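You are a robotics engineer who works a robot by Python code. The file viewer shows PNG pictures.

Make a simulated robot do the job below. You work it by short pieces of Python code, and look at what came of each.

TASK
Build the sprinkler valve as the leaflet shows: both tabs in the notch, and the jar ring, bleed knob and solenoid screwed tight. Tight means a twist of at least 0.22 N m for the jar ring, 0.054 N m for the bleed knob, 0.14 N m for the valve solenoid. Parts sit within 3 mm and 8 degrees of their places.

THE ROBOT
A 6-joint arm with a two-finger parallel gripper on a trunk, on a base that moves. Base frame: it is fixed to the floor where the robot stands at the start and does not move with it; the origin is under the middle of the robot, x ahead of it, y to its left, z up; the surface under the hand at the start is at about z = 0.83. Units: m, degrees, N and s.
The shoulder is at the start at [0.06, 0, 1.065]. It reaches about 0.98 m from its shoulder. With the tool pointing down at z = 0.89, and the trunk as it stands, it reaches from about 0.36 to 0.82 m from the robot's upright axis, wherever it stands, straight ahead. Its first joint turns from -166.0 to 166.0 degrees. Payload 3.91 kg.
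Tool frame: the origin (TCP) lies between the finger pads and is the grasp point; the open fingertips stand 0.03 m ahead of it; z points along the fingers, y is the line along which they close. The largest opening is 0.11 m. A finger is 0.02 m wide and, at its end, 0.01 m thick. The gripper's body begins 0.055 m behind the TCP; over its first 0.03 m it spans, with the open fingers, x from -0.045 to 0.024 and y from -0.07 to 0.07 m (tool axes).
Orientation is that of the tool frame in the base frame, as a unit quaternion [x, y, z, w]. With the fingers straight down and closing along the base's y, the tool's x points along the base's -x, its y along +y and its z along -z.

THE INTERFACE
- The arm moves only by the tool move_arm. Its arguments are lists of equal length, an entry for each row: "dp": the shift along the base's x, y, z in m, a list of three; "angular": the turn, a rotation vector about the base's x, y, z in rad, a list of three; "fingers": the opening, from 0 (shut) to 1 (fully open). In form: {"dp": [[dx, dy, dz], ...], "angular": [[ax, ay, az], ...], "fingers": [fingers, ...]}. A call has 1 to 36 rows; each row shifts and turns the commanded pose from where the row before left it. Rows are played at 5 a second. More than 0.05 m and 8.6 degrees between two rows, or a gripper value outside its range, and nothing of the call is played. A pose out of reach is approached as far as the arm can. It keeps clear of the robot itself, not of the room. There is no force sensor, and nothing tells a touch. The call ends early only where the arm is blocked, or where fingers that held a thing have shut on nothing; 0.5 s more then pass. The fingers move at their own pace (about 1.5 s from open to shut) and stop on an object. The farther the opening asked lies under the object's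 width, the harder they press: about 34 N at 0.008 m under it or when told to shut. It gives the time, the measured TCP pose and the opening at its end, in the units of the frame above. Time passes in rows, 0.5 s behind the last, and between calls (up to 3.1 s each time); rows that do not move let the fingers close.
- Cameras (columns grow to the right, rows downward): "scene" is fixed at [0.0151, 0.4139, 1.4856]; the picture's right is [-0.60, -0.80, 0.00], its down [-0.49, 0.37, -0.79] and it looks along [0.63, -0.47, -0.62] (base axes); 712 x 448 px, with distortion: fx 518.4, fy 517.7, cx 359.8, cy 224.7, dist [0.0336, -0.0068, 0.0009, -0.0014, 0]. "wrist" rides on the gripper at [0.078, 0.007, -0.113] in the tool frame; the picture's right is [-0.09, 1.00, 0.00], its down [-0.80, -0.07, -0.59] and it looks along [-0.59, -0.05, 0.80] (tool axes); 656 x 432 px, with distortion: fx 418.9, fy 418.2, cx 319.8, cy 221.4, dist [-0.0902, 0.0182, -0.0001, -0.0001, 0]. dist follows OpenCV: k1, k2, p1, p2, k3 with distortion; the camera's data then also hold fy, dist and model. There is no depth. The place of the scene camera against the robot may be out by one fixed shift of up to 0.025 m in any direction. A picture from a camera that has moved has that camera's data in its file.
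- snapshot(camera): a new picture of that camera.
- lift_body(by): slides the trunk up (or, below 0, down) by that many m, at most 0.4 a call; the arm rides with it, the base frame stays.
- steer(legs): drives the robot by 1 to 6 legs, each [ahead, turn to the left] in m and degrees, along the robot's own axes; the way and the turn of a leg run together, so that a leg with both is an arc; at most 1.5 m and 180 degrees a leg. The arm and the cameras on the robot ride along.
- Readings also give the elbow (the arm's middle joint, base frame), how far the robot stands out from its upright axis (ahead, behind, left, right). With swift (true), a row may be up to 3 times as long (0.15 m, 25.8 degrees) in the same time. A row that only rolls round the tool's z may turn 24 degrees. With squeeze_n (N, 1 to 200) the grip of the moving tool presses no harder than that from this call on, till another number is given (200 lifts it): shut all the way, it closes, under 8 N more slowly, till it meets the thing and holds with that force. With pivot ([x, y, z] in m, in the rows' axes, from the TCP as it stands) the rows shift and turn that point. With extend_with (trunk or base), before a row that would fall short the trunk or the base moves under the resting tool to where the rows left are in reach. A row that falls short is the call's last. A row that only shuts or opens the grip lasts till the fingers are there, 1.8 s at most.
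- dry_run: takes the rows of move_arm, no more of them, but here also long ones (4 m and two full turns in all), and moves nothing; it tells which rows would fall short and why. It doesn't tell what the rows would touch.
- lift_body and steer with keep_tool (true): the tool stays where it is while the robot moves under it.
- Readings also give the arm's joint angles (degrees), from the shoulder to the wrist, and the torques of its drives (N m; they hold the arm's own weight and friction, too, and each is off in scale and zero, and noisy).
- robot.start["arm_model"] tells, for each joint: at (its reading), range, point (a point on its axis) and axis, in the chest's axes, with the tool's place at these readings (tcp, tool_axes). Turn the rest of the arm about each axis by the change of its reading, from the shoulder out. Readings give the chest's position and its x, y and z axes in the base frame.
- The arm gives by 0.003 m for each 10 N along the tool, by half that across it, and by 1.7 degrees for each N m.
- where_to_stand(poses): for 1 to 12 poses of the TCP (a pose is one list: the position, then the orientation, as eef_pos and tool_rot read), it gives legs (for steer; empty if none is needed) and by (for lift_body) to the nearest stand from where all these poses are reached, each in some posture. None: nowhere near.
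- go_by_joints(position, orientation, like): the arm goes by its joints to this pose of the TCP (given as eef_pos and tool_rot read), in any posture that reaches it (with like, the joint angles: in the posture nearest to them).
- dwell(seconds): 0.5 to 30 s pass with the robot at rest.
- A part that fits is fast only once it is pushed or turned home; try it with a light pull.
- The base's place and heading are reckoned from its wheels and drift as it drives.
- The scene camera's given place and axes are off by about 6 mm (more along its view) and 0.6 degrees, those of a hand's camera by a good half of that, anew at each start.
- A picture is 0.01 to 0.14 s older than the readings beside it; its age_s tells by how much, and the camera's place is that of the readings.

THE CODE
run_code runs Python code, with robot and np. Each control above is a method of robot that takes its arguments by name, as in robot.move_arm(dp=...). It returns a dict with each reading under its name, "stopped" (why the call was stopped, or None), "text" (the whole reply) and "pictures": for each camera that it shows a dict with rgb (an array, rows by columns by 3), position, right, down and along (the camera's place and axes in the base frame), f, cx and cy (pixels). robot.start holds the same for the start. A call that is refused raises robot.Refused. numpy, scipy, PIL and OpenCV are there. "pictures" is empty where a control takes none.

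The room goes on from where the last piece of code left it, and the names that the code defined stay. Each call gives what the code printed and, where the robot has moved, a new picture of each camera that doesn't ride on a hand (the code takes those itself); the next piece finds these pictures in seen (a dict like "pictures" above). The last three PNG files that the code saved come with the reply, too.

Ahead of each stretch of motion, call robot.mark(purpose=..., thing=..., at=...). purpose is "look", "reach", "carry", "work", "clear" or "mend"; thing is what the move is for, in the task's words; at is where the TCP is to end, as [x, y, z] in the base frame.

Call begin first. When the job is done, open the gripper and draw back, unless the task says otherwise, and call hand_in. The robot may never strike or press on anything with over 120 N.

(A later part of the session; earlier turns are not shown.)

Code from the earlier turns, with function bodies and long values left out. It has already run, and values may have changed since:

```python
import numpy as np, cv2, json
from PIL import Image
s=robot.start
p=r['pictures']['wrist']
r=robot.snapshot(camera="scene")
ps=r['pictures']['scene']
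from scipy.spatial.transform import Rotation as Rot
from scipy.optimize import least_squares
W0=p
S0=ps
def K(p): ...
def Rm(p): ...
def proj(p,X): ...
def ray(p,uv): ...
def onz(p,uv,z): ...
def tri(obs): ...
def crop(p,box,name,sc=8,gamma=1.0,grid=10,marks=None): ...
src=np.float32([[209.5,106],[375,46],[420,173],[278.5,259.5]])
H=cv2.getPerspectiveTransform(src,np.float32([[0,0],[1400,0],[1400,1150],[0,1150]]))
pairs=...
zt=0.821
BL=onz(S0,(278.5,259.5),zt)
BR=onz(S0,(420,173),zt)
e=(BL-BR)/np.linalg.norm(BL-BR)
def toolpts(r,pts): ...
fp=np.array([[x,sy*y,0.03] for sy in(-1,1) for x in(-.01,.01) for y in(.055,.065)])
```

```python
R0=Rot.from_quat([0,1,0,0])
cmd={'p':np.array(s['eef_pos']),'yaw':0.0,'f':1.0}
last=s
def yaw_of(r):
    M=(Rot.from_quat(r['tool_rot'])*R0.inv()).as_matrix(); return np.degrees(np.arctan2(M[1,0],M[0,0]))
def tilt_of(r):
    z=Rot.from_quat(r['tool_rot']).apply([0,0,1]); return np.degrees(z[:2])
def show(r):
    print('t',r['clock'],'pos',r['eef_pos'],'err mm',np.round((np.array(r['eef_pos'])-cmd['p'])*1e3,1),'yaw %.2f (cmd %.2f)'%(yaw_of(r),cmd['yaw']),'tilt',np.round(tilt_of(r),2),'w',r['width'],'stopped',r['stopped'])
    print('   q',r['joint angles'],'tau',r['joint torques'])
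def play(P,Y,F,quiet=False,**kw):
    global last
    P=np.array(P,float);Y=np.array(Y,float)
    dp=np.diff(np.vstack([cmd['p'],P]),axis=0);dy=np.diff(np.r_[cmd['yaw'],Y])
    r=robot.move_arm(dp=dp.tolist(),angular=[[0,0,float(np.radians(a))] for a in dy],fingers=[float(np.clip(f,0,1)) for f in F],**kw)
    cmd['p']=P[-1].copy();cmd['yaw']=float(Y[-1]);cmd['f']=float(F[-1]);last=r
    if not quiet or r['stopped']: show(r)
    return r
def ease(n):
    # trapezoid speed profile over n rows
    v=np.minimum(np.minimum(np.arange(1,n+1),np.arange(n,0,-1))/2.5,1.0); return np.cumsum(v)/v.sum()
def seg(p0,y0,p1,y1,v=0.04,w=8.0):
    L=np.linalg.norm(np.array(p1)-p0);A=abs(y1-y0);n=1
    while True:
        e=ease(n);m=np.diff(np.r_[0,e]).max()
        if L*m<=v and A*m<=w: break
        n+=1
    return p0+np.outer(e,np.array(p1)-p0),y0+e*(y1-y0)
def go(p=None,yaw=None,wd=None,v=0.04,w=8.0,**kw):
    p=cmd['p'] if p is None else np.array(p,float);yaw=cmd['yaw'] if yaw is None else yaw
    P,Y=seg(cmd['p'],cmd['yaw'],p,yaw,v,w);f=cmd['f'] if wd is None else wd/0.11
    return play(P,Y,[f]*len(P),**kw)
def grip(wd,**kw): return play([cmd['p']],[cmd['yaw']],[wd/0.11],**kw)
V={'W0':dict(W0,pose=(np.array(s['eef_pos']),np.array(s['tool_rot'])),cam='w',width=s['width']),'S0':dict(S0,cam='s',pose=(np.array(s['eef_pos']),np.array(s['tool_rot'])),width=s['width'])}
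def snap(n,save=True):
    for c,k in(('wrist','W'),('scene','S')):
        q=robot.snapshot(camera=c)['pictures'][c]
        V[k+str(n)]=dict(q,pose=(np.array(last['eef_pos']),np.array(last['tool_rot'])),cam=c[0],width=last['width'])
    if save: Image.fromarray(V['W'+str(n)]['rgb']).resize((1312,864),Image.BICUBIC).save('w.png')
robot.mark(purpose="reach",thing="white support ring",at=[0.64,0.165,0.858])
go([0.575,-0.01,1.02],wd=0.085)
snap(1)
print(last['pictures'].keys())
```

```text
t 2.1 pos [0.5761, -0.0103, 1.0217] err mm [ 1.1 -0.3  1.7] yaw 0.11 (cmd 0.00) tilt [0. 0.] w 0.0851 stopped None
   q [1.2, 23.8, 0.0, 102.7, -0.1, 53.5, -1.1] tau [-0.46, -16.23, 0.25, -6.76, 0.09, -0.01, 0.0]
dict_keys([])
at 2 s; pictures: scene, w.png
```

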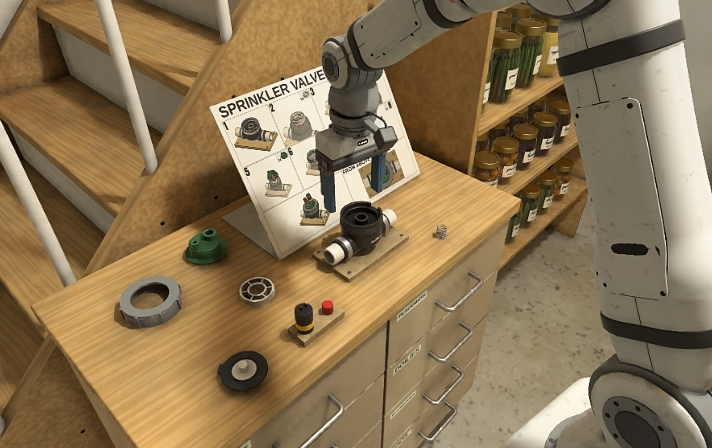

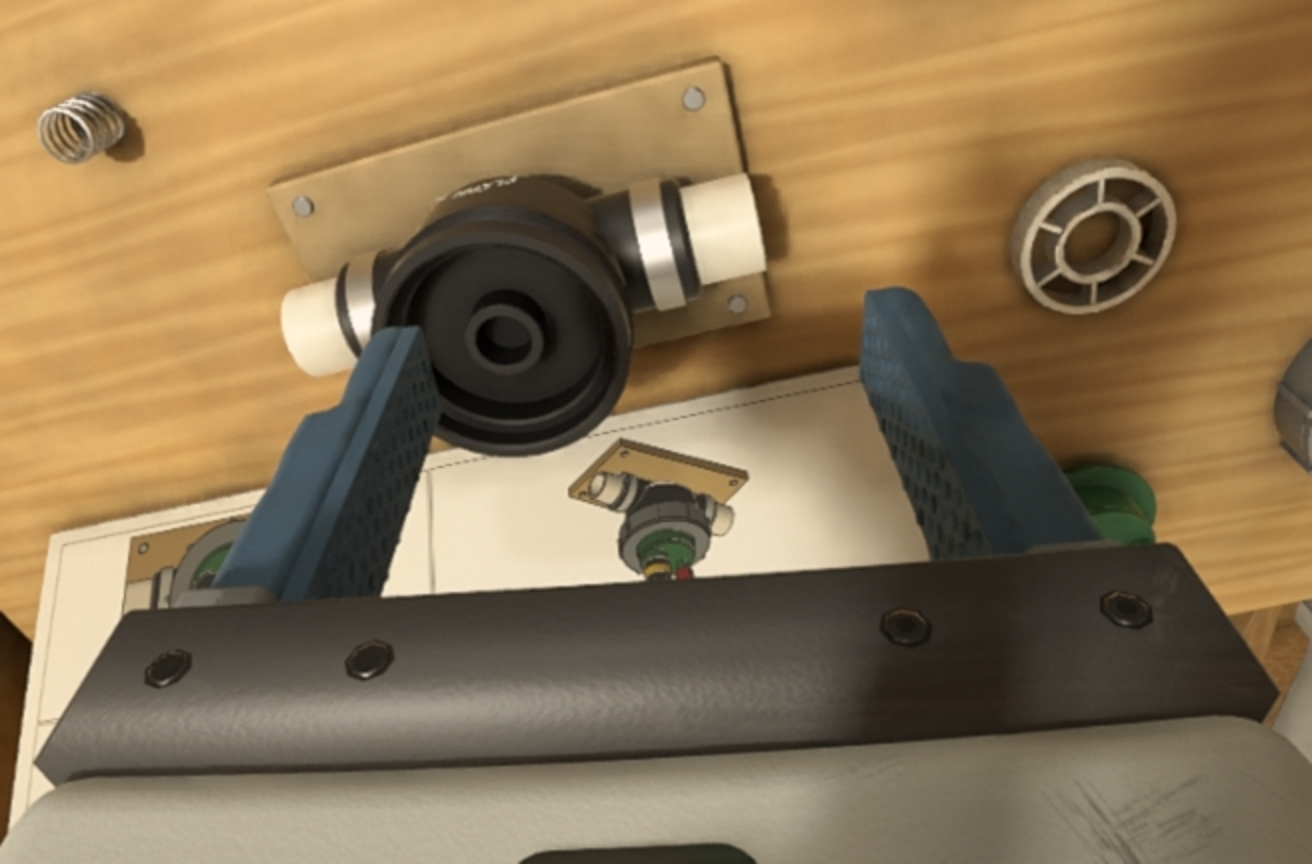

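```python
go([0.634,0.162,0.905],wd=0.085)
snap(2)
crop(V['W1'],(125,20,395,235),'a.png',5,0.6,grid=20)
```

```text
t 4.1 pos [0.6333, 0.1627, 0.9058] err mm [-0.7  0.7  0.8] yaw 0.11 (cmd 0.00) tilt [0. 0.] w 0.0851 stopped None
   q [-15.8, 42.5, 0.0, 90.2, -0.1, 47.3, 15.9] tau [-0.29, -21.14, 0.6, -6.75, 0.1, -0.01, -0.01]
at 4 s; pictures: scene, w.png, a.png
```

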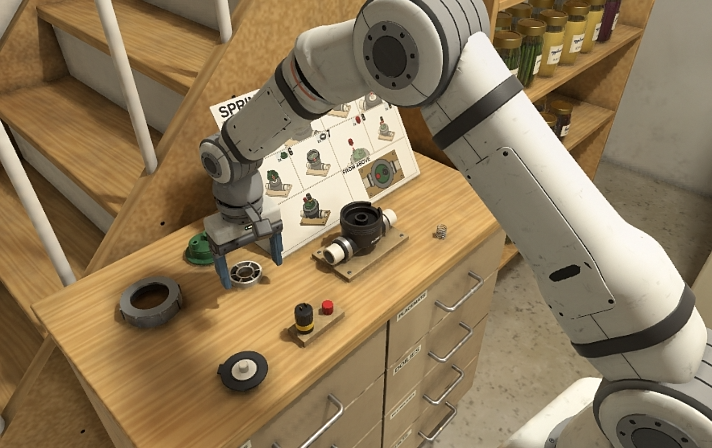

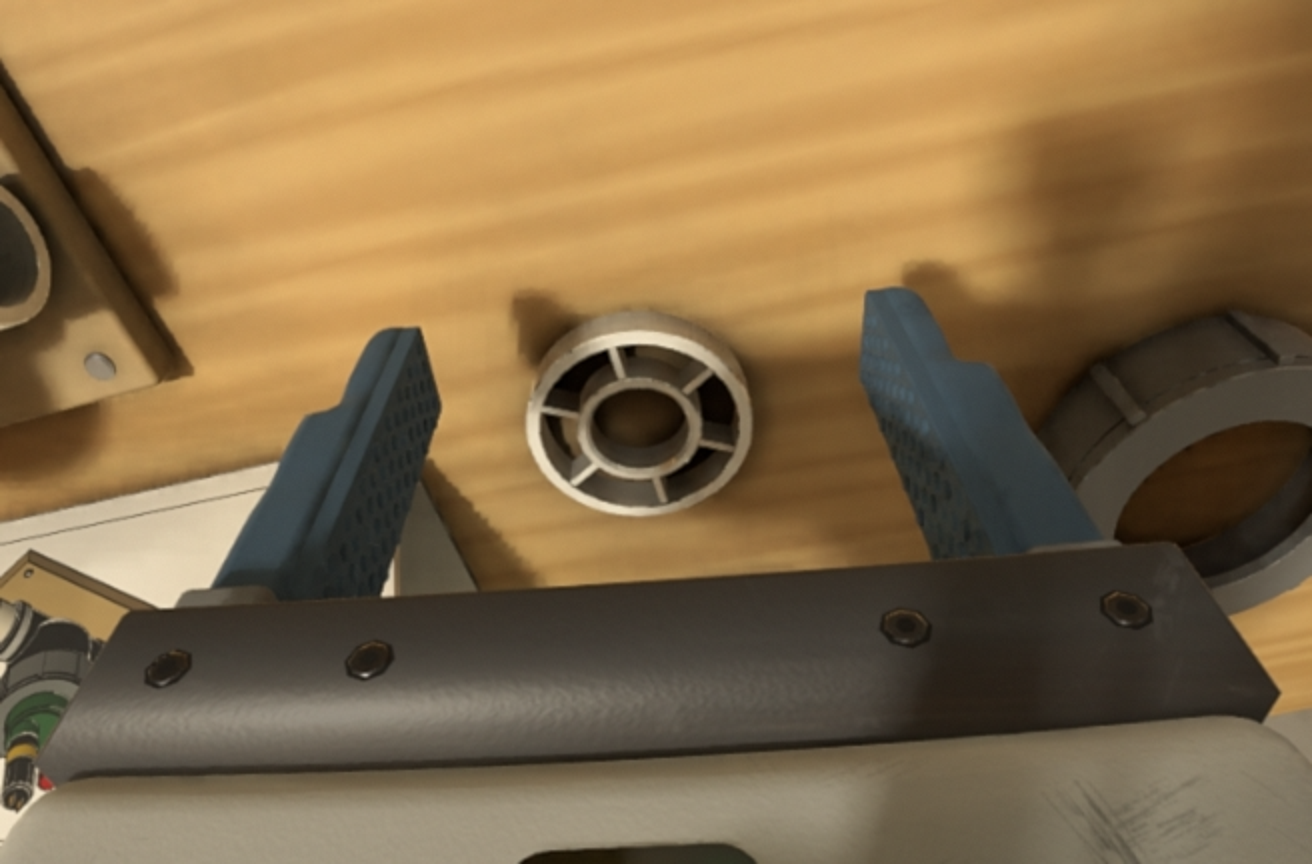

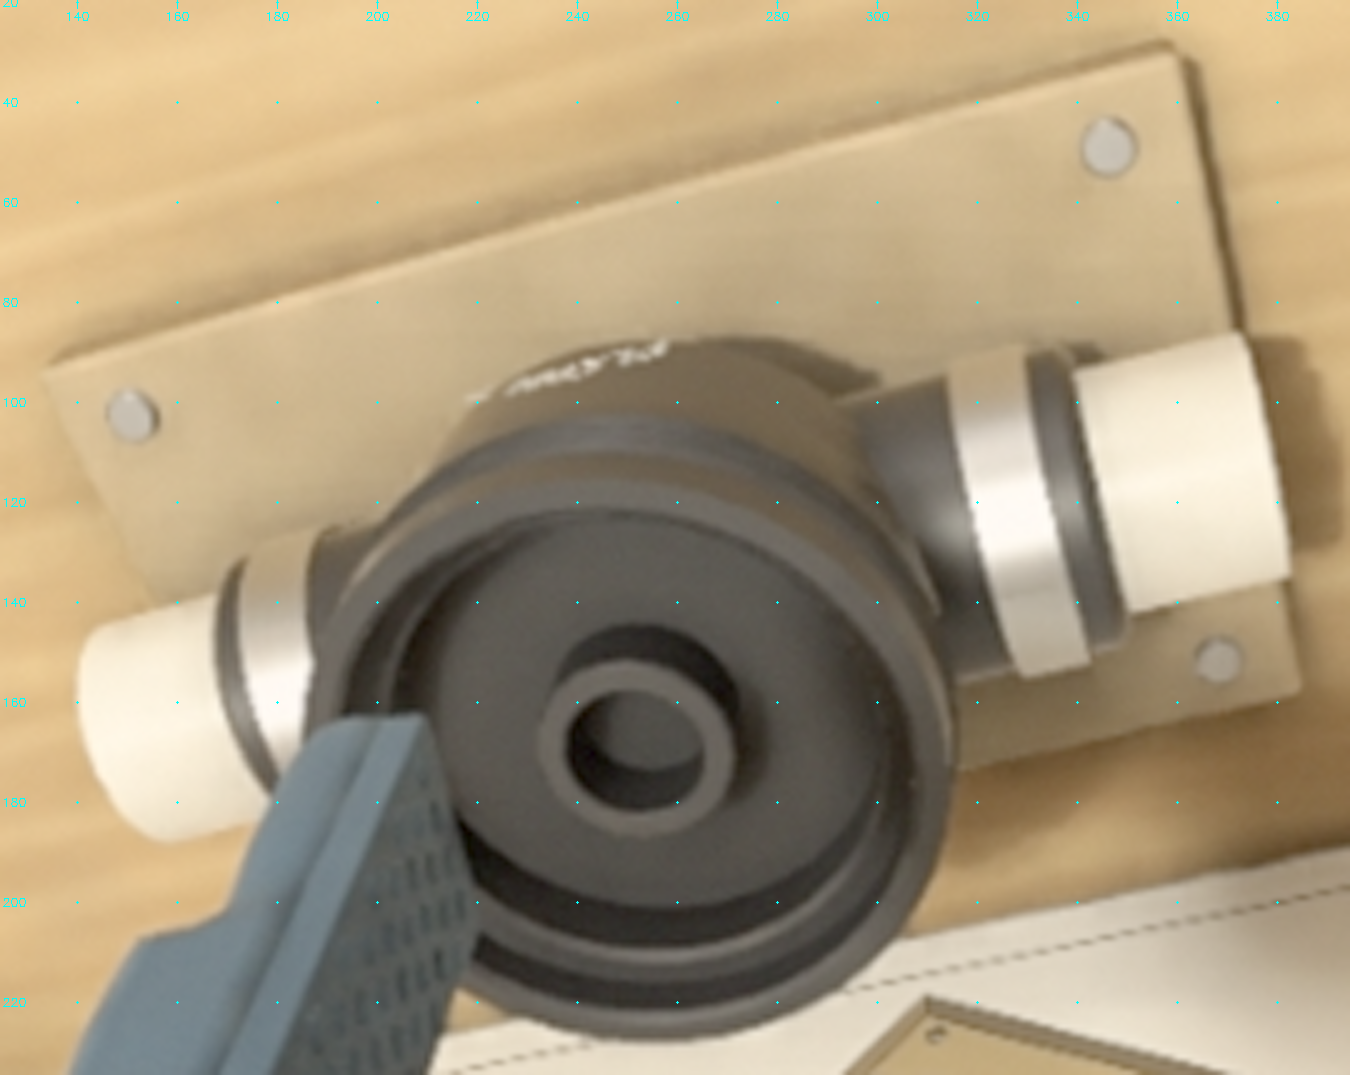

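```python
for k in['W0','W1','W2']:
    v=V[k];Rt=Rot.from_quat(v['pose'][1])
    print(k,Rt.inv().apply(v['position']-v['pose'][0]),(Rt.inv()*Rot.from_matrix(Rm(v).T)).as_rotvec())
def tiles(items,name,half=14,sc=12,gamma=0.7,cols=4,grid=5):
    ims=[]
    for it in items:
        k,uv=it[0],it[1]
        u,v=int(round(uv[0])),int(round(uv[1]))
        crop(V[k],(u-half,v-half,u+half,v+half),'/tmp/t.bmp',sc,gamma,grid=grid,marks=[np.array([uv])]+list(it[2:]))
        a=np.array(Image.open('/tmp/t.bmp'));cv2.putText(a,k,(40,a.shape[0]-8),0,0.6,(255,255,0),2)
        c=(int((uv[0]-u+half+.5)*sc),int((uv[1]-v+half+.5)*sc));cv2.drawMarker(a,c,(255,0,0),cv2.MARKER_CROSS,10,1)
        ims.append(a)
    while len(ims)%cols: ims.append(np.zeros_like(ims[0]))
    Image.fromarray(np.vstack([np.hstack(ims[i:i+cols]) for i in range(0,len(ims),cols)])).save(name)
PT={'sFR':{'S0':(401,235),'W0':(336.2,147.5),'W1':(150.8,102.7)},
'sFL':{'S0':(349,272),'W0':(466.7,117.8),'W1':(346.3,48.9)},
'sBL':{'S0':(318.5,251.8),'W1':(368.2,151.5),'W2':(49,182.5)},
'leafBL':{'S0':(278.5,259.5)},
'lfA':{'W0':(429,224.5),'W1':(310.3,219),'W2':(14.5,274.5)},
}
tiles([(k,uv) for n in PT for k,uv in PT[n].items()],'a.png')
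tiles([('W0',(178.5,165.5)),('W0',(191.5,205.5)),('W0',(464,142)),('W0',(459.7,186)),('W1',(209.5,162.5)),('W1',(220.5,203)),('W1',(432,145)),('W1',(429.5,188)),
 ('S0',(492.5,118)),('S0',(502.5,123)),('S0',(448.5,145)),('S1',(372,191)),('S1',(380,195)),('S1',(335,212)),('S2',(271,262)),('S2',(279,267))],'b.png')
```

```text
W0 [ 0.0789  0.0063 -0.1143] [-0.4836 -0.527   1.5995]
W1 [ 0.0784  0.0064 -0.1129] [-0.4796 -0.5257  1.5984]
W2 [ 0.0802  0.0065 -0.1136] [-0.481  -0.5282  1.5999]
at 4 s; pictures: a.png, b.png
```

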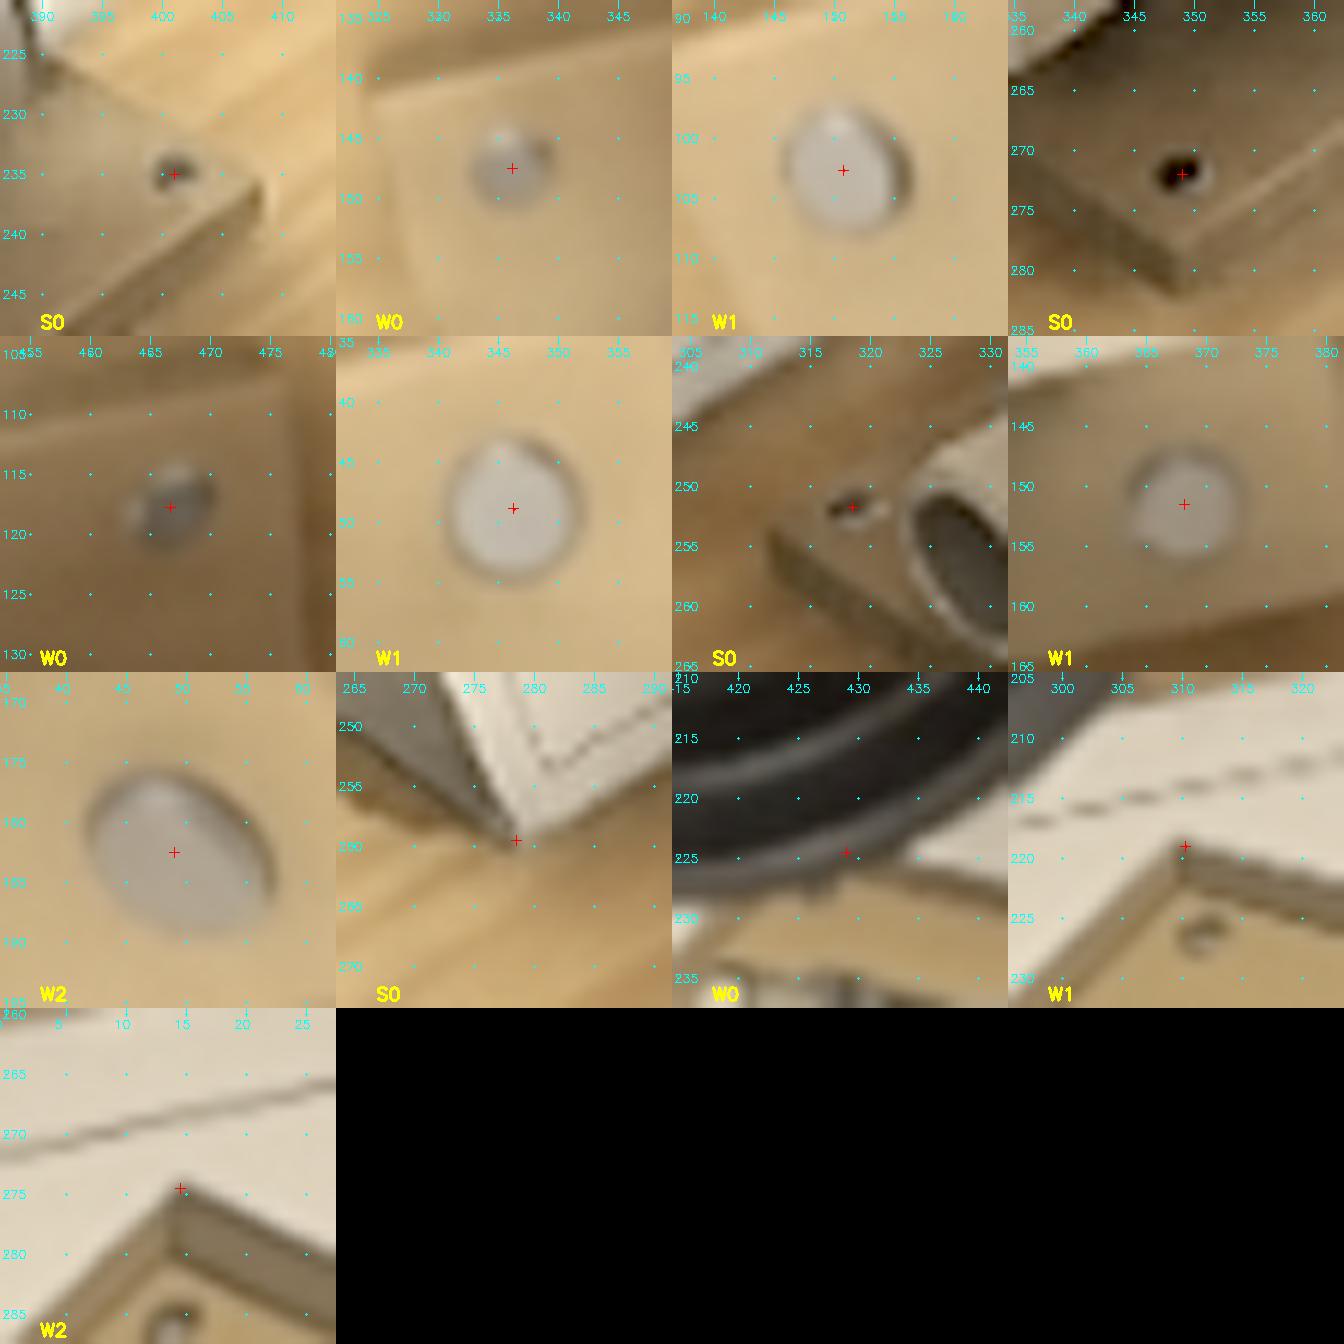

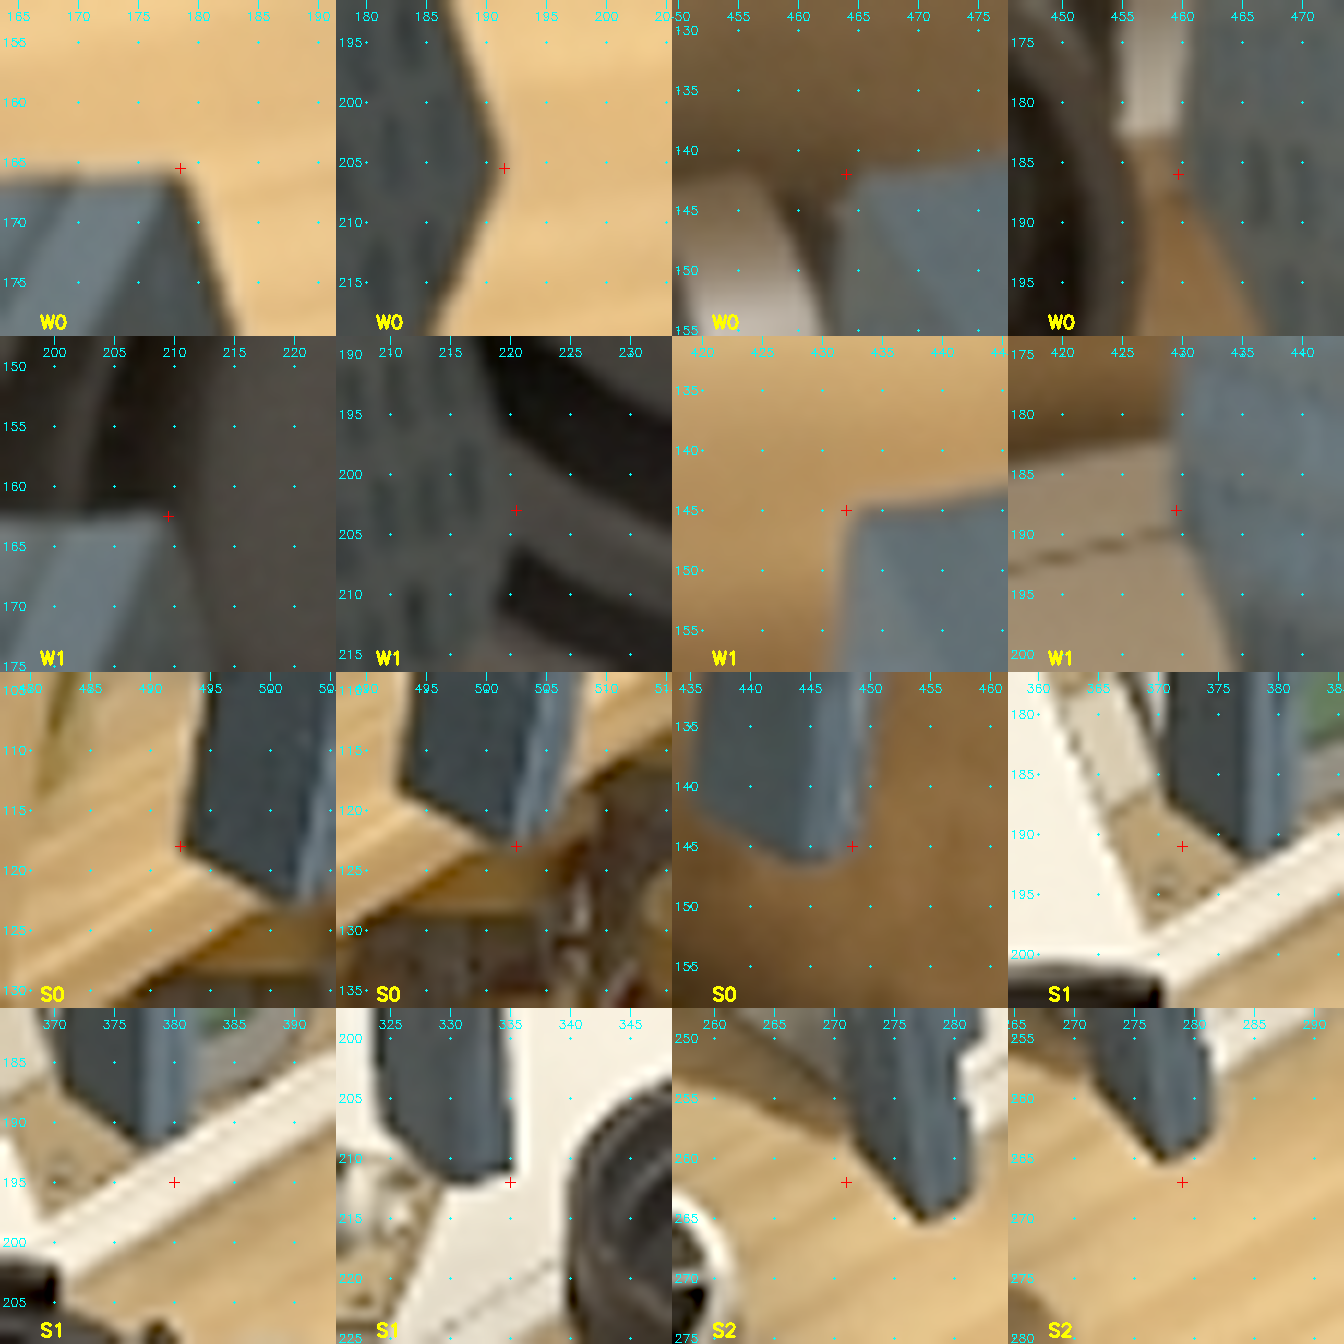

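```python
CM={0:(np.array(s['eef_pos']),0.0),1:(np.array([0.575,-0.01,1.02]),0.0),2:(np.array([0.634,0.162,0.905]),0.0)}
LOOSE=set()
_snap=snap
def snap(n,save=True,loose=False):
    _snap(n,save);CM[n]=(cmd['p'].copy(),cmd['yaw'])
    if loose: LOOSE.add(n)
    X['e%d'%n]=np.zeros(6)
    if loose: X['e%d'%n][:3]=np.array(last['eef_pos'])-cmd['p']-X['off']
HE0=np.array([0.0788,0.0066,-0.1134]);HR0=Rot.from_rotvec([-0.4814,-0.527,1.5993]).as_matrix()
SR0=Rm(S0).T
X={'he':np.zeros(6),'sc':np.zeros(6),'off':np.zeros(3),'fing':np.array([0.01,0.0])}
for i in CM: X['e%d'%i]=np.zeros(6)
def rv(v): return cv2.Rodrigues(np.array(v,float))[0]
R0m=R0.as_matrix()
def toolpose(i,X_=None):
    X_=X_ or X;e=X_['e%d'%i];return CM[i][0]+e[:3],rv(e[3:])@rv([0,0,np.radians(CM[i][1])])@R0m
def cam(k,X_=None):
    X_=X_ or X
    if k[0]=='S': return S0['position']+X_['sc'][:3],SR0@rv(X_['sc'][3:]),S0
    p,R=toolpose(int(k[1:]),X_);return p+R@(HE0+X_['he'][:3]),R@HR0@rv(X_['he'][3:]),W0
def pj(c,P):
    o,R,I=c;q=(np.atleast_2d(P)-o)@R;x=q[:,0]/q[:,2];y=q[:,1]/q[:,2];k1,k2,p1,p2,_=I['dist'];r2=x*x+y*y;d=1+k1*r2+k2*r2*r2
    return np.c_[I['f']*(x*d+2*p1*x*y+p2*(r2+2*x*x))+I['cx'],I['fy']*(y*d+p1*(r2+2*y*y)+2*p2*x*y)+I['cy']]
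def und(I,uv):
    n=cv2.undistortPointsIter(np.array(uv,float).reshape(-1,1,2),K(I),np.array(I['dist'],float),None,None,(3,30,1e-9)).reshape(-1,2) if hasattr(cv2,'undistortPointsIter') else cv2.undistortPoints(np.array(uv,float).reshape(-1,1,2),K(I),np.array(I['dist'],float)).reshape(-1,2)
    return np.c_[n,np.ones(len(n))]
def bp(k,uv,z):
    o,R,I=cam(k);d=und(I,uv)@R.T;return np.squeeze(o+d*((z-o[2])/d[:,2])[:,None])
def tri2(obs):
    A=np.zeros((3,3));b=np.zeros(3)
    for k,uv in obs.items():
        o,R,I=cam(k);d=(und(I,uv)@R.T)[0];d/=np.linalg.norm(d);M=np.eye(3)-np.outer(d,d);A+=M;b+=M@o
    P=np.linalg.solve(A,b)
    f=lambda P:np.concatenate([pj(cam(k),P)[0]-uv for k,uv in obs.items()])
    P=least_squares(f,P,x_scale=1e-3).x
    return P,np.round(f(P),1)
def circ(name,ang,X_=None,dr=0):
    X_=X_ or X;c=X_[name.split('.')[0]];z,r=X_[name];a=np.radians(ang)
    return np.c_[c[0]+(r+dr)*np.cos(a),c[1]+(r+dr)*np.sin(a),np.full(len(a),z)]
from scipy.ndimage import map_coordinates,gaussian_filter1d
ED={}
def findedge(k,uv,nr,pol,sr,thr,ch=None):
    im=V[k]['rgb'].astype(float);g=im.mean(2) if ch is None else im@np.array(ch,float)
    ts=np.arange(-sr-1,sr+1.01,0.25);out=[]
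    for u,n in zip(uv,nr):
        if not(3<u[0]<g.shape[1]-4 and 3<u[1]<g.shape[0]-4): continue
        t=np.array([-n[1],n[0]])
        pr=np.mean([map_coordinates(g,[u[1]+ts*n[1]+o*t[1],u[0]+ts*n[0]+o*t[0]],order=1) for o in(-1,0,1)],0)
        d=gaussian_filter1d(pr,2.5,order=1,mode='nearest')*4;d=d*pol if pol else abs(d)
        j=4+np.argmax(d[4:-4])
        if j in(4,len(d)-5) or d[j]<thr: continue
        off=0.5*(d[j-1]-d[j+1])/(d[j-1]-2*d[j]+d[j+1]);out.append(u+n*(ts[j]+0.25*off))
    return np.array(out).reshape(-1,2)
def edges(k,name,pol,arcs=((0,360),),sr=2.5,thr=2,step=5,ch=None):
    ang=np.concatenate([np.arange(a,b,step) for a,b in arcs]).astype(float);c=cam(k)
    uv=pj(c,circ(name,ang));t=pj(c,circ(name,ang+0.5))-uv;t/=np.linalg.norm(t,axis=1,keepdims=True)
    n=np.c_[t[:,1],-t[:,0]];n*=np.sign(((pj(c,circ(name,ang,dr=1e-4))-uv)*n).sum(1))[:,None]
    e=findedge(k,uv,n,pol,sr,thr,ch)
    if len(e)>2: ED[(k,name)]=(e,und(c[2],e))
    else: ED.pop((k,name),None)
    return len(e)
def cres(c,nrm,cx,z,r):
    o,R,I=c;d=nrm@R.T;t=(z-o[2])/d[:,2];P=o+d*t[:,None];v=P[:,:2]-cx;rr=np.linalg.norm(v,axis=1);u=v/rr[:,None]
    g=[]
    for a in(0,1):
        dP=t[:,None]*(R[:,a][None,:]-d*(R[2,a]/d[:,2])[:,None]);g.append((dP[:,:2]*u).sum(1))
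    return (rr-r)/np.hypot(*g)*I['f']
FO=[] # finger corner observations (view, sx, sy, uv, sigma)
PRI={}
def resid(X_,only=None,det=False):
    R=[];D={};C={}
    def gc(k):
        if k not in C: C[k]=cam(k,X_)
        return C[k]
    if only is None:
        R+= [X_['he']/np.r_[[.003]*3,[.006]*3],X_['sc']/np.r_[[.015]*3,[.011]*3],X_['off']/.002,(X_['fing']-[.01,0])/[.0005,.0005]]
        for i in CM:
            e=X_['e%d'%i];R+=[e/(np.r_[[.003]*3,[.01]*3] if i in LOOSE else np.r_[[.0003]*3,[.001]*3]),(V['W%d'%i]['pose'][0]-CM[i][0]-X_['off']-e[:3])/.0007]
        for k,sx,sy,uv,sg in FO:
            p,Rt=toolpose(int(k[1:]),X_);d=pj(gc(k),p+Rt@[sx*X_['fing'][0],sy*(V[k]['width']/2+X_['fing'][1]),0.03])[0]-uv;R.append(d/sg);D[('f',k,sx,sy)]=np.round(d,1)
        for n,ob in PT.items():
            for k,uv in ob.items(): d=pj(gc(k),X_[n])[0]-uv;R.append(d/0.4);D[(n,k)]=np.round(d,1)
    for (k,n),(e,nr) in ED.items():
        if only is not None and n.split('.')[0] not in only: continue
        d=cres(gc(k),nr,X_[n.split('.')[0]],*X_[n]);D[(n,k)]=(len(d),round(float(np.median(d)),2),round(float(d.std()),2))
        d=np.sign(d)*np.sqrt(np.log1p((d/0.4)**2))*0.4
        R.append(d/0.25*min(1,np.sqrt(8/len(d))))
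    for n,(m,sg) in PRI.items(): R.append((X_[n]-m)/sg)
    return D if det else np.concatenate(R)
def solve(only=None,keys=None,det=False):
    if keys is None:
        used={n for _,n in ED}
        keys=[k for k in X if ('.' not in k or k in used) and (only is None or k.split('.')[0] in only)]
    sz=np.cumsum([0]+[len(X[k]) for k in keys])
    def un(x): return {**X,**{k:x[sz[i]:sz[i+1]] for i,k in enumerate(keys)}}
    o=least_squares(lambda x:resid(un(x),only),np.concatenate([X[k] for k in keys]),x_scale=1e-3,max_nfev=25)
    X.update(un(o.x.copy()))
    sd=np.sqrt(np.diag(np.linalg.pinv(o.jac.T@o.jac)))
    global SD;SD={k:sd[sz[i]:sz[i+1]] for i,k in enumerate(keys)}
    if det:
        for k,v in resid(X,only,True).items(): print(k,v)
    return o.cost
def rep(*pre):
    for k in X:
        if k.split('.')[0] in pre: print(k,np.round(X[k]*1e3,2),'+-',np.round(SD.get(k,np.zeros(1))*1e3,2))
def view(k,obj,name,sc=None,gamma=0.6,mg=12,extra=None):
    ns=[n for n in X if n.startswith(obj+'.')];a=np.arange(0,360,4.)
    uv=np.vstack([pj(cam(k),circ(n,a)) for n in ns]);lo=uv.min(0)-mg;hi=uv.max(0)+mg
    sc=sc or int(max(2,min(14,1100/(hi-lo).max())))
    e=[ED[(k,n)][0] for n in ns if (k,n) in ED]
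    crop(V[k],(*lo,*hi),name,sc,gamma,grid=10 if sc>5 else 20,marks=[uv]+([np.vstack(e)] if e else [np.zeros((0,2))])+([pj(cam(k),extra)] if extra is not None else []))
PT={'sFR':{'S0':(401,234.8),'W0':(336.2,147.7),'W1':(150.5,102.8)},
'sFL':{'S0':(348.8,271.9),'W0':(466.8,118),'W1':(346.3,49.1)},
'sBL':{'S0':(318.5,251.6),'W1':(368.3,151.9),'W2':(49.2,183.1)},
'lfA':{'W1':(310,218.6),'W2':(14.6,274.3)},
'knobtop':{'S0':(327,303.7),'W0':(562,67.8)},'h1':{'S0':(344,311.5),'W0':(534.8,47.7)},'h2':{'S0':(303.8,341.5),'W0':(624,28.3)},
'wc':{'S0':(256.3,288.7),'W0':(586.3,159.9),'W1':(548.7,121),'W2':(319.8,214)}}
for n in PT: X[n]=tri2(PT[n])[0]
FO=[('W0',1,-1,(178.8,165.5),.6),('W0',-1,-1,(191.8,205.8),.6),('W0',1,1,(464,142),.6),('W0',-1,1,(459.7,186.5),.6),('W1',1,-1,(210,162.5),.6),('W1',1,1,(432.2,145),.6),('W1',-1,1,(429.5,188),.6),
('S0',-1,-1,(492.6,118.2),.5),('S0',1,-1,(502,122.9),.5),('S1',-1,-1,(370.6,187.3),.5),('S1',1,-1,(377.3,192.4),.5),('S1',1,1,(335.3,211),.5),('S2',-1,-1,(271.3,259),.5),('S2',1,-1,(277.3,265.6),.5)]
print(solve(det=True));rep('he','sc','off','fing',*PT)
```

```text
('f', 'W0', 1, -1) [-0.9  2.8]
('f', 'W0', -1, -1) [0.6 3.6]
('f', 'W0', 1, 1) [ 1.8 -0.7]
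('f', 'W0', -1, 1) [ 0.  -1.2]
('f', 'W1', 1, -1) [0.4 2.5]
('f', 'W1', 1, 1) [-0.3 -0.8]
('f', 'W1', -1, 1) [-1.2  0. ]
('f', 'S0', -1, -1) [ 0.4 -1.5]
('f', 'S0', 1, -1) [ 1.2 -1.5]
('f', 'S1', -1, -1) [-0.3  1.2]
('f', 'S1', 1, -1) [0.3 1.4]
('f', 'S1', 1, 1) [2.1 1.8]
('f', 'S2', -1, -1) [3.2 8.3]
('f', 'S2', 1, -1) [3.3 7.7]
('sFR', 'S0') [-1.7 -1.5]
('sFR', 'W0') [ 0.1 -4.5]
('sFR', 'W1') [-0.3  2.1]
('sFL', 'S0') [-0.8 -1.4]
('sFL', 'W0') [ 0.2 -3. ]
('sFL', 'W1') [-0.1  1.2]
('sBL', 'S0') [1.  3.4]
('sBL', 'W1') [ -1.6 -10.1]
('sBL', 'W2') [0.8 7.5]
('lfA', 'W1') [-2.  -7.2]
('lfA', 'W2') [1.2 5.1]
('knobtop', 'S0') [-1.  -0.9]
('knobtop', 'W0') [-0.3 -0.7]
('h1', 'S0') [-1.4 -1.1]
('h1', 'W0') [-0.4 -1. ]
('h2', 'S0') [-0.6 -0.5]
('h2', 'W0') [-0.2 -0.4]
('wc', 'S0') [-2.3 -8.8]
('wc', 'W0') [0.3 8.6]
('wc', 'W1') [ 3.6 16.5]
('wc', 'W2') [ -1.4 -15.1]
4206.592629877617
he [  8.33  -3.4   10.02 -48.23  21.51  17.84] +- [0.63 0.42 0.88 2.42 2.33 1.52]
sc [ 14.37 -26.08  15.6  -27.06  -5.35  38.28] +- [2.72 4.42 3.1  4.85 4.53 1.74]
off [0.13 0.12 0.8 ] +- [0.43 0.43 0.43]
fing [ 9.74 -1.75] +- [0.11 0.3 ]
sFR [ 599.38 -129.97  840.71] +- [0.97 0.73 1.46]
sFL [577.63  12.   845.9 ] +- [0.84 0.48 1.4 ]
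sBL [651.93  23.4  837.65] +- [0.79 0.56 1.05]
lfA [712.85 -30.21 838.65] +- [0.92 0.7  1.12]
knobtop [525.83  95.07 863.98] +- [0.87 0.65 1.33]
h1 [510.88  73.88 843.02] +- [0.87 0.65 1.37]
h2 [497.03 160.35 847.36] +- [0.88 0.73 1.43]
wc [651.54 158.92 860.92] +- [0.98 0.33 1.35]
at 4 s; pictures: none, as the robot has not moved
```

```python
for k,n in(('S0','a.png'),('S1','b.png'),('S2','c.png')): crop(V[k],(170,200,330,320),n,7,0.7)
```

```text
at 4 s; pictures: a.png, b.png, c.png
```

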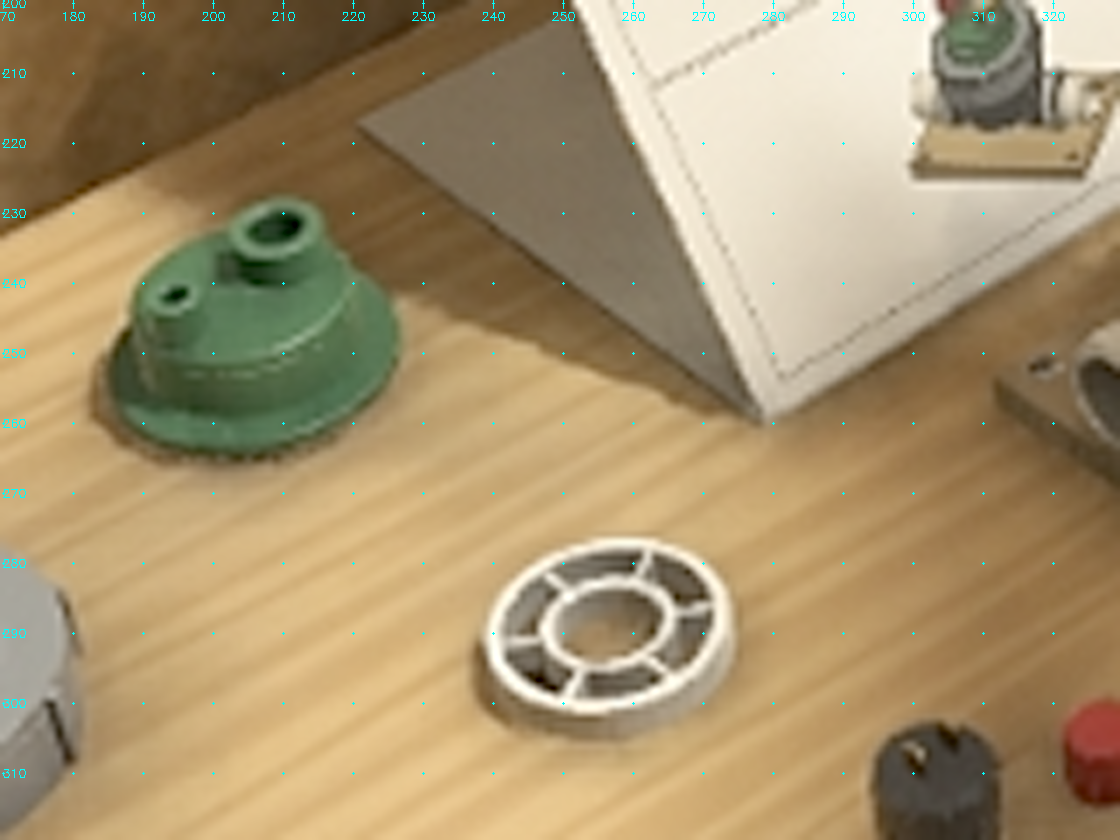

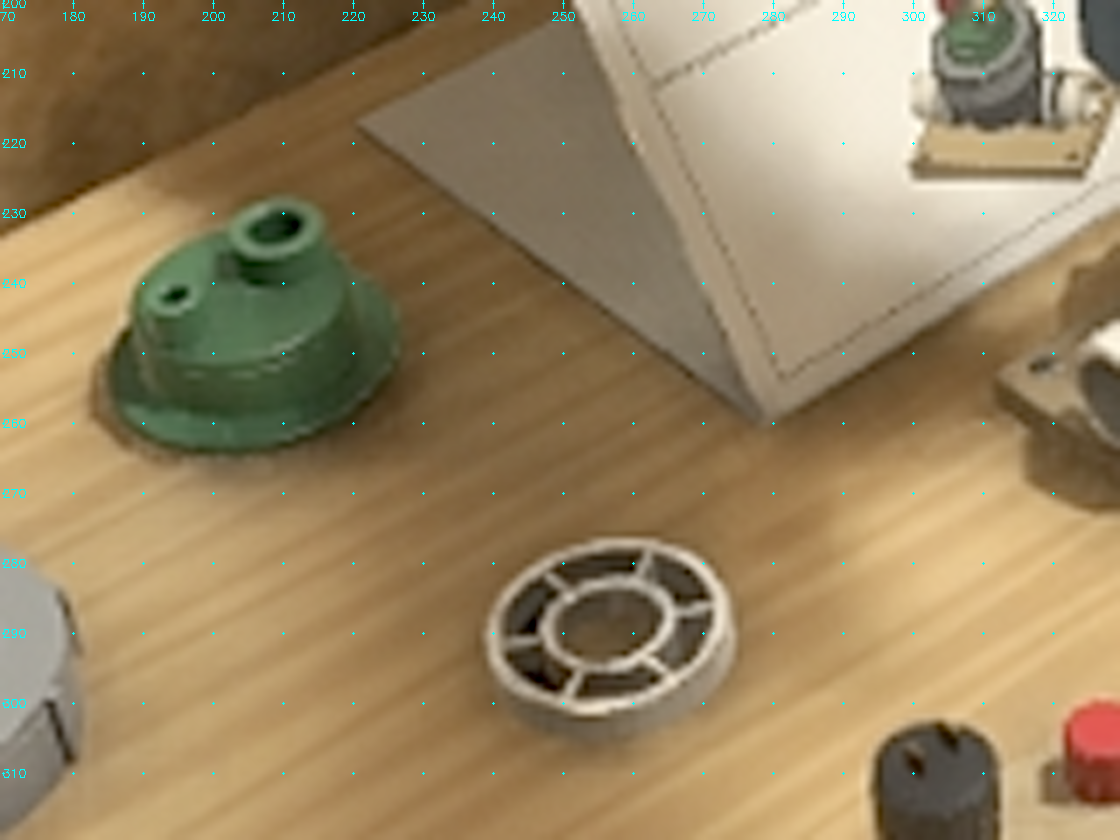

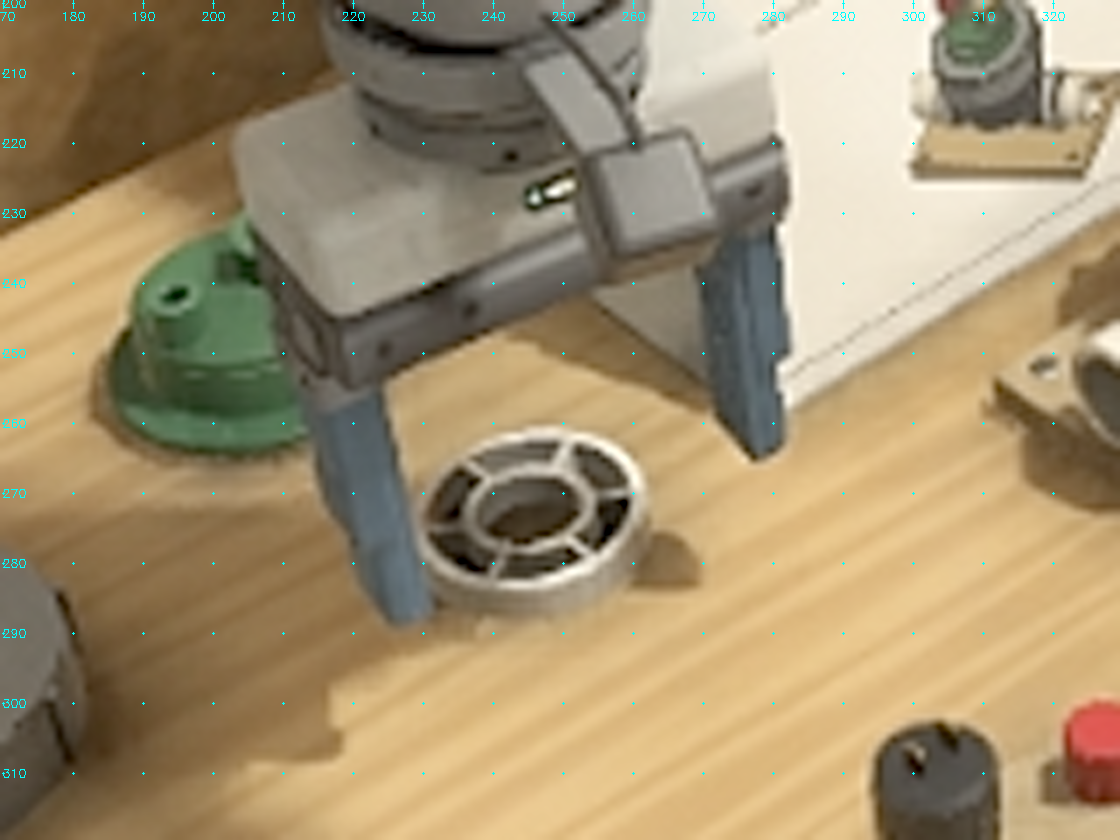

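```python
PT['wc'].pop('W2');PT['wc2']={'S2':(245.2,272),'W2':(319.8,214)}
for k in['he','sc','e0','e1','e2']: X[k]=np.zeros(6)
for n in PT: X[n]=tri2(PT[n])[0]
print(solve(det=True));rep('he','sc','off','fing',*PT)
```

```text
('f', 'W0', 1, -1) [ 0.1 -0.2]
('f', 'W0', -1, -1) [0.1 0.4]
('f', 'W0', 1, 1) [0.7 0.4]
('f', 'W0', -1, 1) [-0.3 -0.6]
('f', 'W1', 1, -1) [-0.2  0.1]
('f', 'W1', 1, 1) [ 0.  -0.3]
('f', 'W1', -1, 1) [-0.5  0.1]
('f', 'S0', -1, -1) [-0.2  0. ]
('f', 'S0', 1, -1) [0.2 0. ]
('f', 'S1', -1, -1) [-0.2 -0.1]
('f', 'S1', 1, -1) [0.2 0. ]
('f', 'S1', 1, 1) [ 0.3 -0.3]
('f', 'S2', -1, -1) [0.1 0.4]
('f', 'S2', 1, -1) [-0.3 -0.1]
('sFR', 'S0') [-0.  -0.1]
('sFR', 'W0') [-0.  0.]
('sFR', 'W1') [ 0. -0.]
('sFL', 'S0') [0.  0.1]
('sFL', 'W0') [ 0.2 -0.1]
('sFL', 'W1') [-0.1  0.1]
('sBL', 'S0') [-0.   0.1]
('sBL', 'W1') [0.  0.2]
('sBL', 'W2') [-0.  -0.1]
('lfA', 'W1') [0. 0.]
('lfA', 'W2') [-0. -0.]
('knobtop', 'S0') [-0. -0.]
('knobtop', 'W0') [-0. -0.]
('h1', 'S0') [-0.2 -0.1]
('h1', 'W0') [-0.1 -0.1]
('h2', 'S0') [0. 0.]
('h2', 'W0') [0. 0.]
('wc', 'S0') [-0.1 -0. ]
('wc', 'W0') [0.1 0.1]
('wc', 'W1') [-0.1 -0.1]
('wc2', 'S2') [0.1 0.1]
('wc2', 'W2') [0. 0.]
11.484278538410797
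he [ 4.84 -0.97 -0.41 -0.73  6.91  0.25] +- [0.6  0.47 0.91 2.5  2.49 1.55]
sc [ -3.83 -10.83   4.32  -6.32   1.17  -2.97] +- [2.77 4.41 3.4  5.06 4.45 1.75]
off [0.13 0.13 0.8 ] +- [0.43 0.43 0.43]
fing [9.76 0.37] +- [0.11 0.3 ]
sFR [ 588.99 -135.18  841.59] +- [0.92 0.76 1.44]
sFL [565.23   8.65 841.08] +- [0.79 0.53 1.38]
sBL [644.59  21.79 840.82] +- [0.75 0.59 1.08]
lfA [702.78 -29.66 843.06] +- [0.87 0.72 1.14]
knobtop [510.35  92.5  859.49] +- [0.84 0.7  1.32]
h1 [494.54  70.27 840.2 ] +- [0.84 0.7  1.36]
h2 [479.48 157.61 842.51] +- [0.86 0.79 1.43]
wc [629.58 161.14 839.24] +- [0.95 0.7  1.46]
wc2 [676.29 157.77 841.49] +- [2.02 0.42 2.78]
at 4 s; pictures: none, as the robot has not moved
```

```python
X['wa']=X['wc'][:2].copy();X['wa.o']=np.array([0.840,0.0265]);X['wa.i']=np.array([0.840,0.012])
X['wb']=X['wc2'][:2].copy();X['wb.o']=np.array([0.841,0.0265]);X['wb.i']=np.array([0.841,0.012]);X['wb.b']=np.array([0.831,0.0265])
P,e=tri2({'S0':(360.9,216.4),'W0':(416.3,194),'W1':(252,169.3)});print(P,e)
X['b']=P[:2].copy();zs=P[2]
def zr(k,obj,uvs):
    c=cam(k);n=und(c[2],uvs);o=least_squares(lambda x:cres(c,n,X[obj],*x),[0.89,0.03],x_scale=1e-3);return o.x
X['b.so']=zr('W1','b',[(232.3,167),(271.5,172),(254,187),(250,151.3)])
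X['b.si']=zr('W1','b',[(238,168),(265.5,171),(253,181.7),(251,157.3)])
X['b.ro']=zr('W1','b',[(257,227.5),(314.5,170),(250,115.3)])
X['b.ri']=zr('W1','b',[(257,222),(307.5,175),(250,122.3)])
X['b.li']=zr('W1','b',[(257,209),(204,155),(300,180)])
X['b.lo']=zr('W1','b',[(257,212.5),(199.5,155)])
X['b.fl']=zr('W1','b',[(257,201),(210,155),(298,175)])
SD={};rep('b')
view('W1','b','a.png');view('W2','wb','b.png');view('S0','b','c.png')
```

```text
[ 0.6163 -0.0566  0.9055] [-0.1  0.3  0.2 -0.1 -0.2  0.2]
b [616.34 -56.56] +- [0.]
b.so [905.64  12.44] +- [0.]
b.si [-5322620.31  3148835.89] +- [0.]
b.ro [913.81  39.27] +- [0.]
b.ri [913.51  34.9 ] +- [0.]
b.li [904.73  30.6 ] +- [0.]
b.lo [905.59  32.86] +- [0.]
b.fl [897.9   28.58] +- [0.]
at 4 s; pictures: a.png, b.png
```

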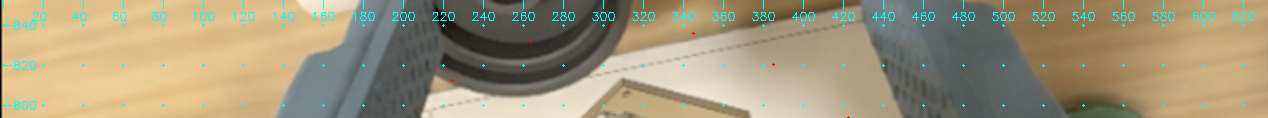

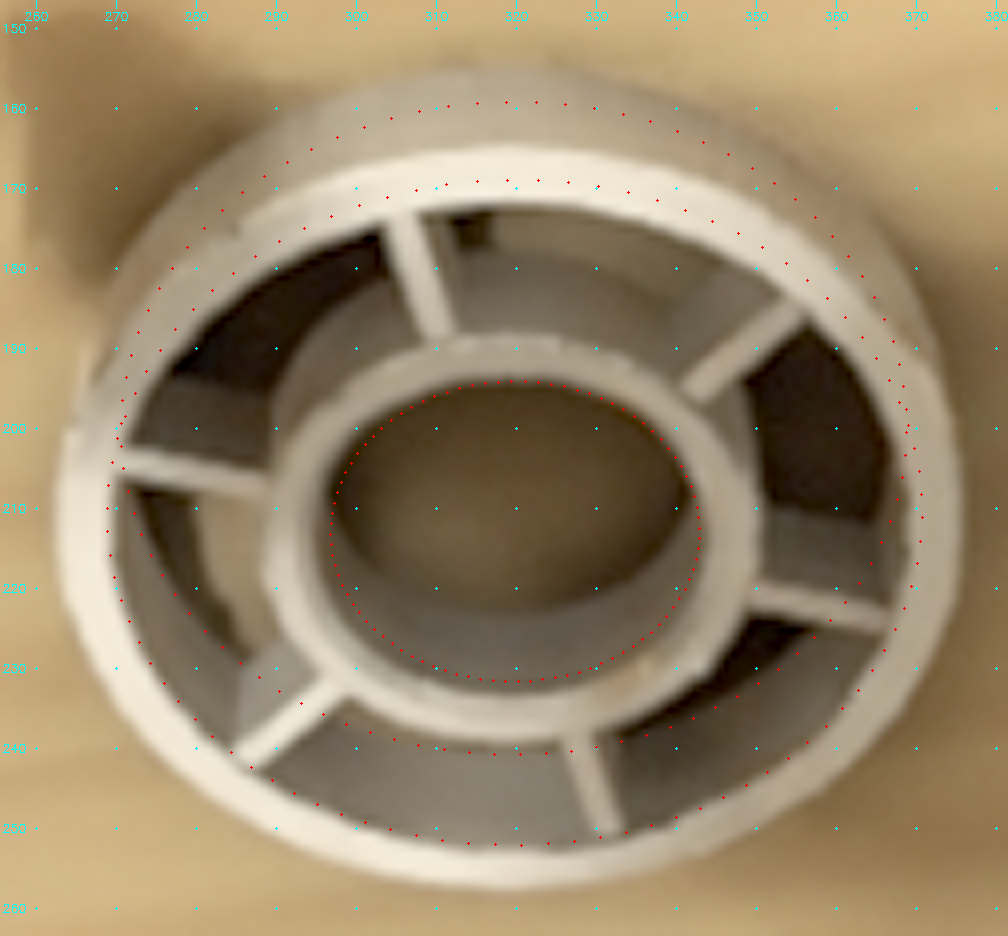

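```python
X['b.si']=np.array([0.9056,0.009])
for o in('wa','wb'): X[o+'.o'][1]=0.0293;X[o+'.i'][1]=0.013
X['wb.b'][1]=0.0293;X['b.fl']=np.array([0.895,0.030]);X.pop('b.lo')
for it in range(2):
    for k in('W2','S2'):
        edges(k,'wb.o',-1,sr=2 if k[0]=='W' else 1.2,arcs=((0,360),) if k[0]=='W' else ((-200,50),));edges(k,'wb.i',1,sr=2 if k[0]=='W' else 1.2)
    edges('W2','wb.b',0,arcs=((140,230),),ch=(1,0,-1),sr=2,thr=1)
    for k in('W0','W1','S0'):
        edges(k,'wa.o',-1,sr=1.5);edges(k,'wa.i',1,sr=1.5)
    for k in('W0','W1','S2'):
        edges(k,'b.so',-1,sr=1.3,thr=1);edges(k,'b.si',1,sr=1.3,thr=1)
    edges('W1','b.ro',1,arcs=((-30,70),),sr=1.5);edges('W0','b.ro',1,arcs=((-40,70),),sr=1.5);edges('S2','b.ro',1,arcs=((-60,30),),sr=1.5)
    edges('W1','b.ri',1,arcs=((-35,250),),sr=1.5,thr=1);edges('W0','b.ri',1,arcs=((-50,200),),sr=1.5,thr=1)
    edges('W1','b.li',1,arcs=((-45,80),),sr=1.5,thr=1);edges('W0','b.li',1,arcs=((-60,100),),sr=1.5,thr=1)
    edges('W1','b.fl',-1,arcs=((-50,60),),sr=2,thr=1);edges('W0','b.fl',-1,arcs=((-50,80),),sr=2,thr=1)
    print(solve())
for k,v in resid(X,None,True).items():
    if '.' in k[0]: print(k,v)
rep('he','sc','b','wa','wb')
view('W1','b','a.png');view('S2','b','c.png')
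```

```text
79.26635975886525
81.85255869541575
('wb.o', 'W2') (72, -0.06, 0.45)
('wb.i', 'W2') (71, 0.04, 0.21)
('wb.o', 'S2') (44, 0.23, 0.2)
('wb.i', 'S2') (72, -0.13, 0.17)
('wb.b', 'W2') (18, -0.03, 0.58)
('wa.o', 'W0') (72, 0.07, 0.18)
('wa.i', 'W0') (72, -0.12, 0.12)
('wa.o', 'W1') (72, -0.03, 0.24)
('wa.i', 'W1') (70, 0.12, 0.19)
('wa.o', 'S0') (72, 0.11, 0.18)
('wa.i', 'S0') (72, -0.2, 0.13)
('b.so', 'W0') (72, 0.13, 0.35)
('b.si', 'W0') (72, -0.06, 0.1)
('b.so', 'W1') (72, -0.09, 0.26)
('b.si', 'W1') (72, 0.12, 0.11)
('b.so', 'S2') (72, 0.24, 0.34)
('b.si', 'S2') (72, -0.32, 0.07)
('b.ro', 'W1') (20, -0.01, 0.17)
('b.ro', 'W0') (22, -0.01, 0.26)
('b.ro', 'S2') (18, -0.06, 0.09)
('b.ri', 'W1') (57, 0.01, 0.28)
('b.ri', 'W0') (50, -0.0, 0.41)
('b.li', 'W1') (24, 0.07, 0.07)
('b.li', 'W0') (32, -0.16, 0.15)
('b.fl', 'W1') (22, 0.0, 0.08)
('b.fl', 'W0') (26, -0.01, 0.11)
he [ 4.52 -0.99 -0.62  1.63  6.76  0.76] +- [0.51 0.34 0.79 1.96 1.81 1.38]
sc [ -2.3  -10.51   5.34  -7.97   2.53  -3.46] +- [2.16 3.81 2.57 3.85 3.75 1.29]
wa [629.35 160.73] +- [0.71 0.42]
wa.o [839.96  29.85] +- [1.04 0.08]
wa.i [839.27  13.05] +- [1.04 0.06]
wb [677.41 157.45] +- [1.06 0.32]
wb.o [840.43  29.65] +- [1.47 0.21]
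wb.i [839.85  13.  ] +- [1.47 0.1 ]
wb.b [828.14  28.92] +- [1.83 0.5 ]
b [616.05 -56.8 ] +- [0.58 0.35]
b.so [905.66  12.23] +- [0.82 0.06]
b.si [905.98   8.71] +- [0.82 0.06]
b.ro [913.86  39.4 ] +- [0.88 0.21]
b.ri [912.53  35.26] +- [0.83 0.1 ]
b.li [904.8  30.6] +- [0.88 0.17]
b.fl [894.3   30.74] +- [0.93 0.26]
at 4 s; pictures: a.png, c.png
```

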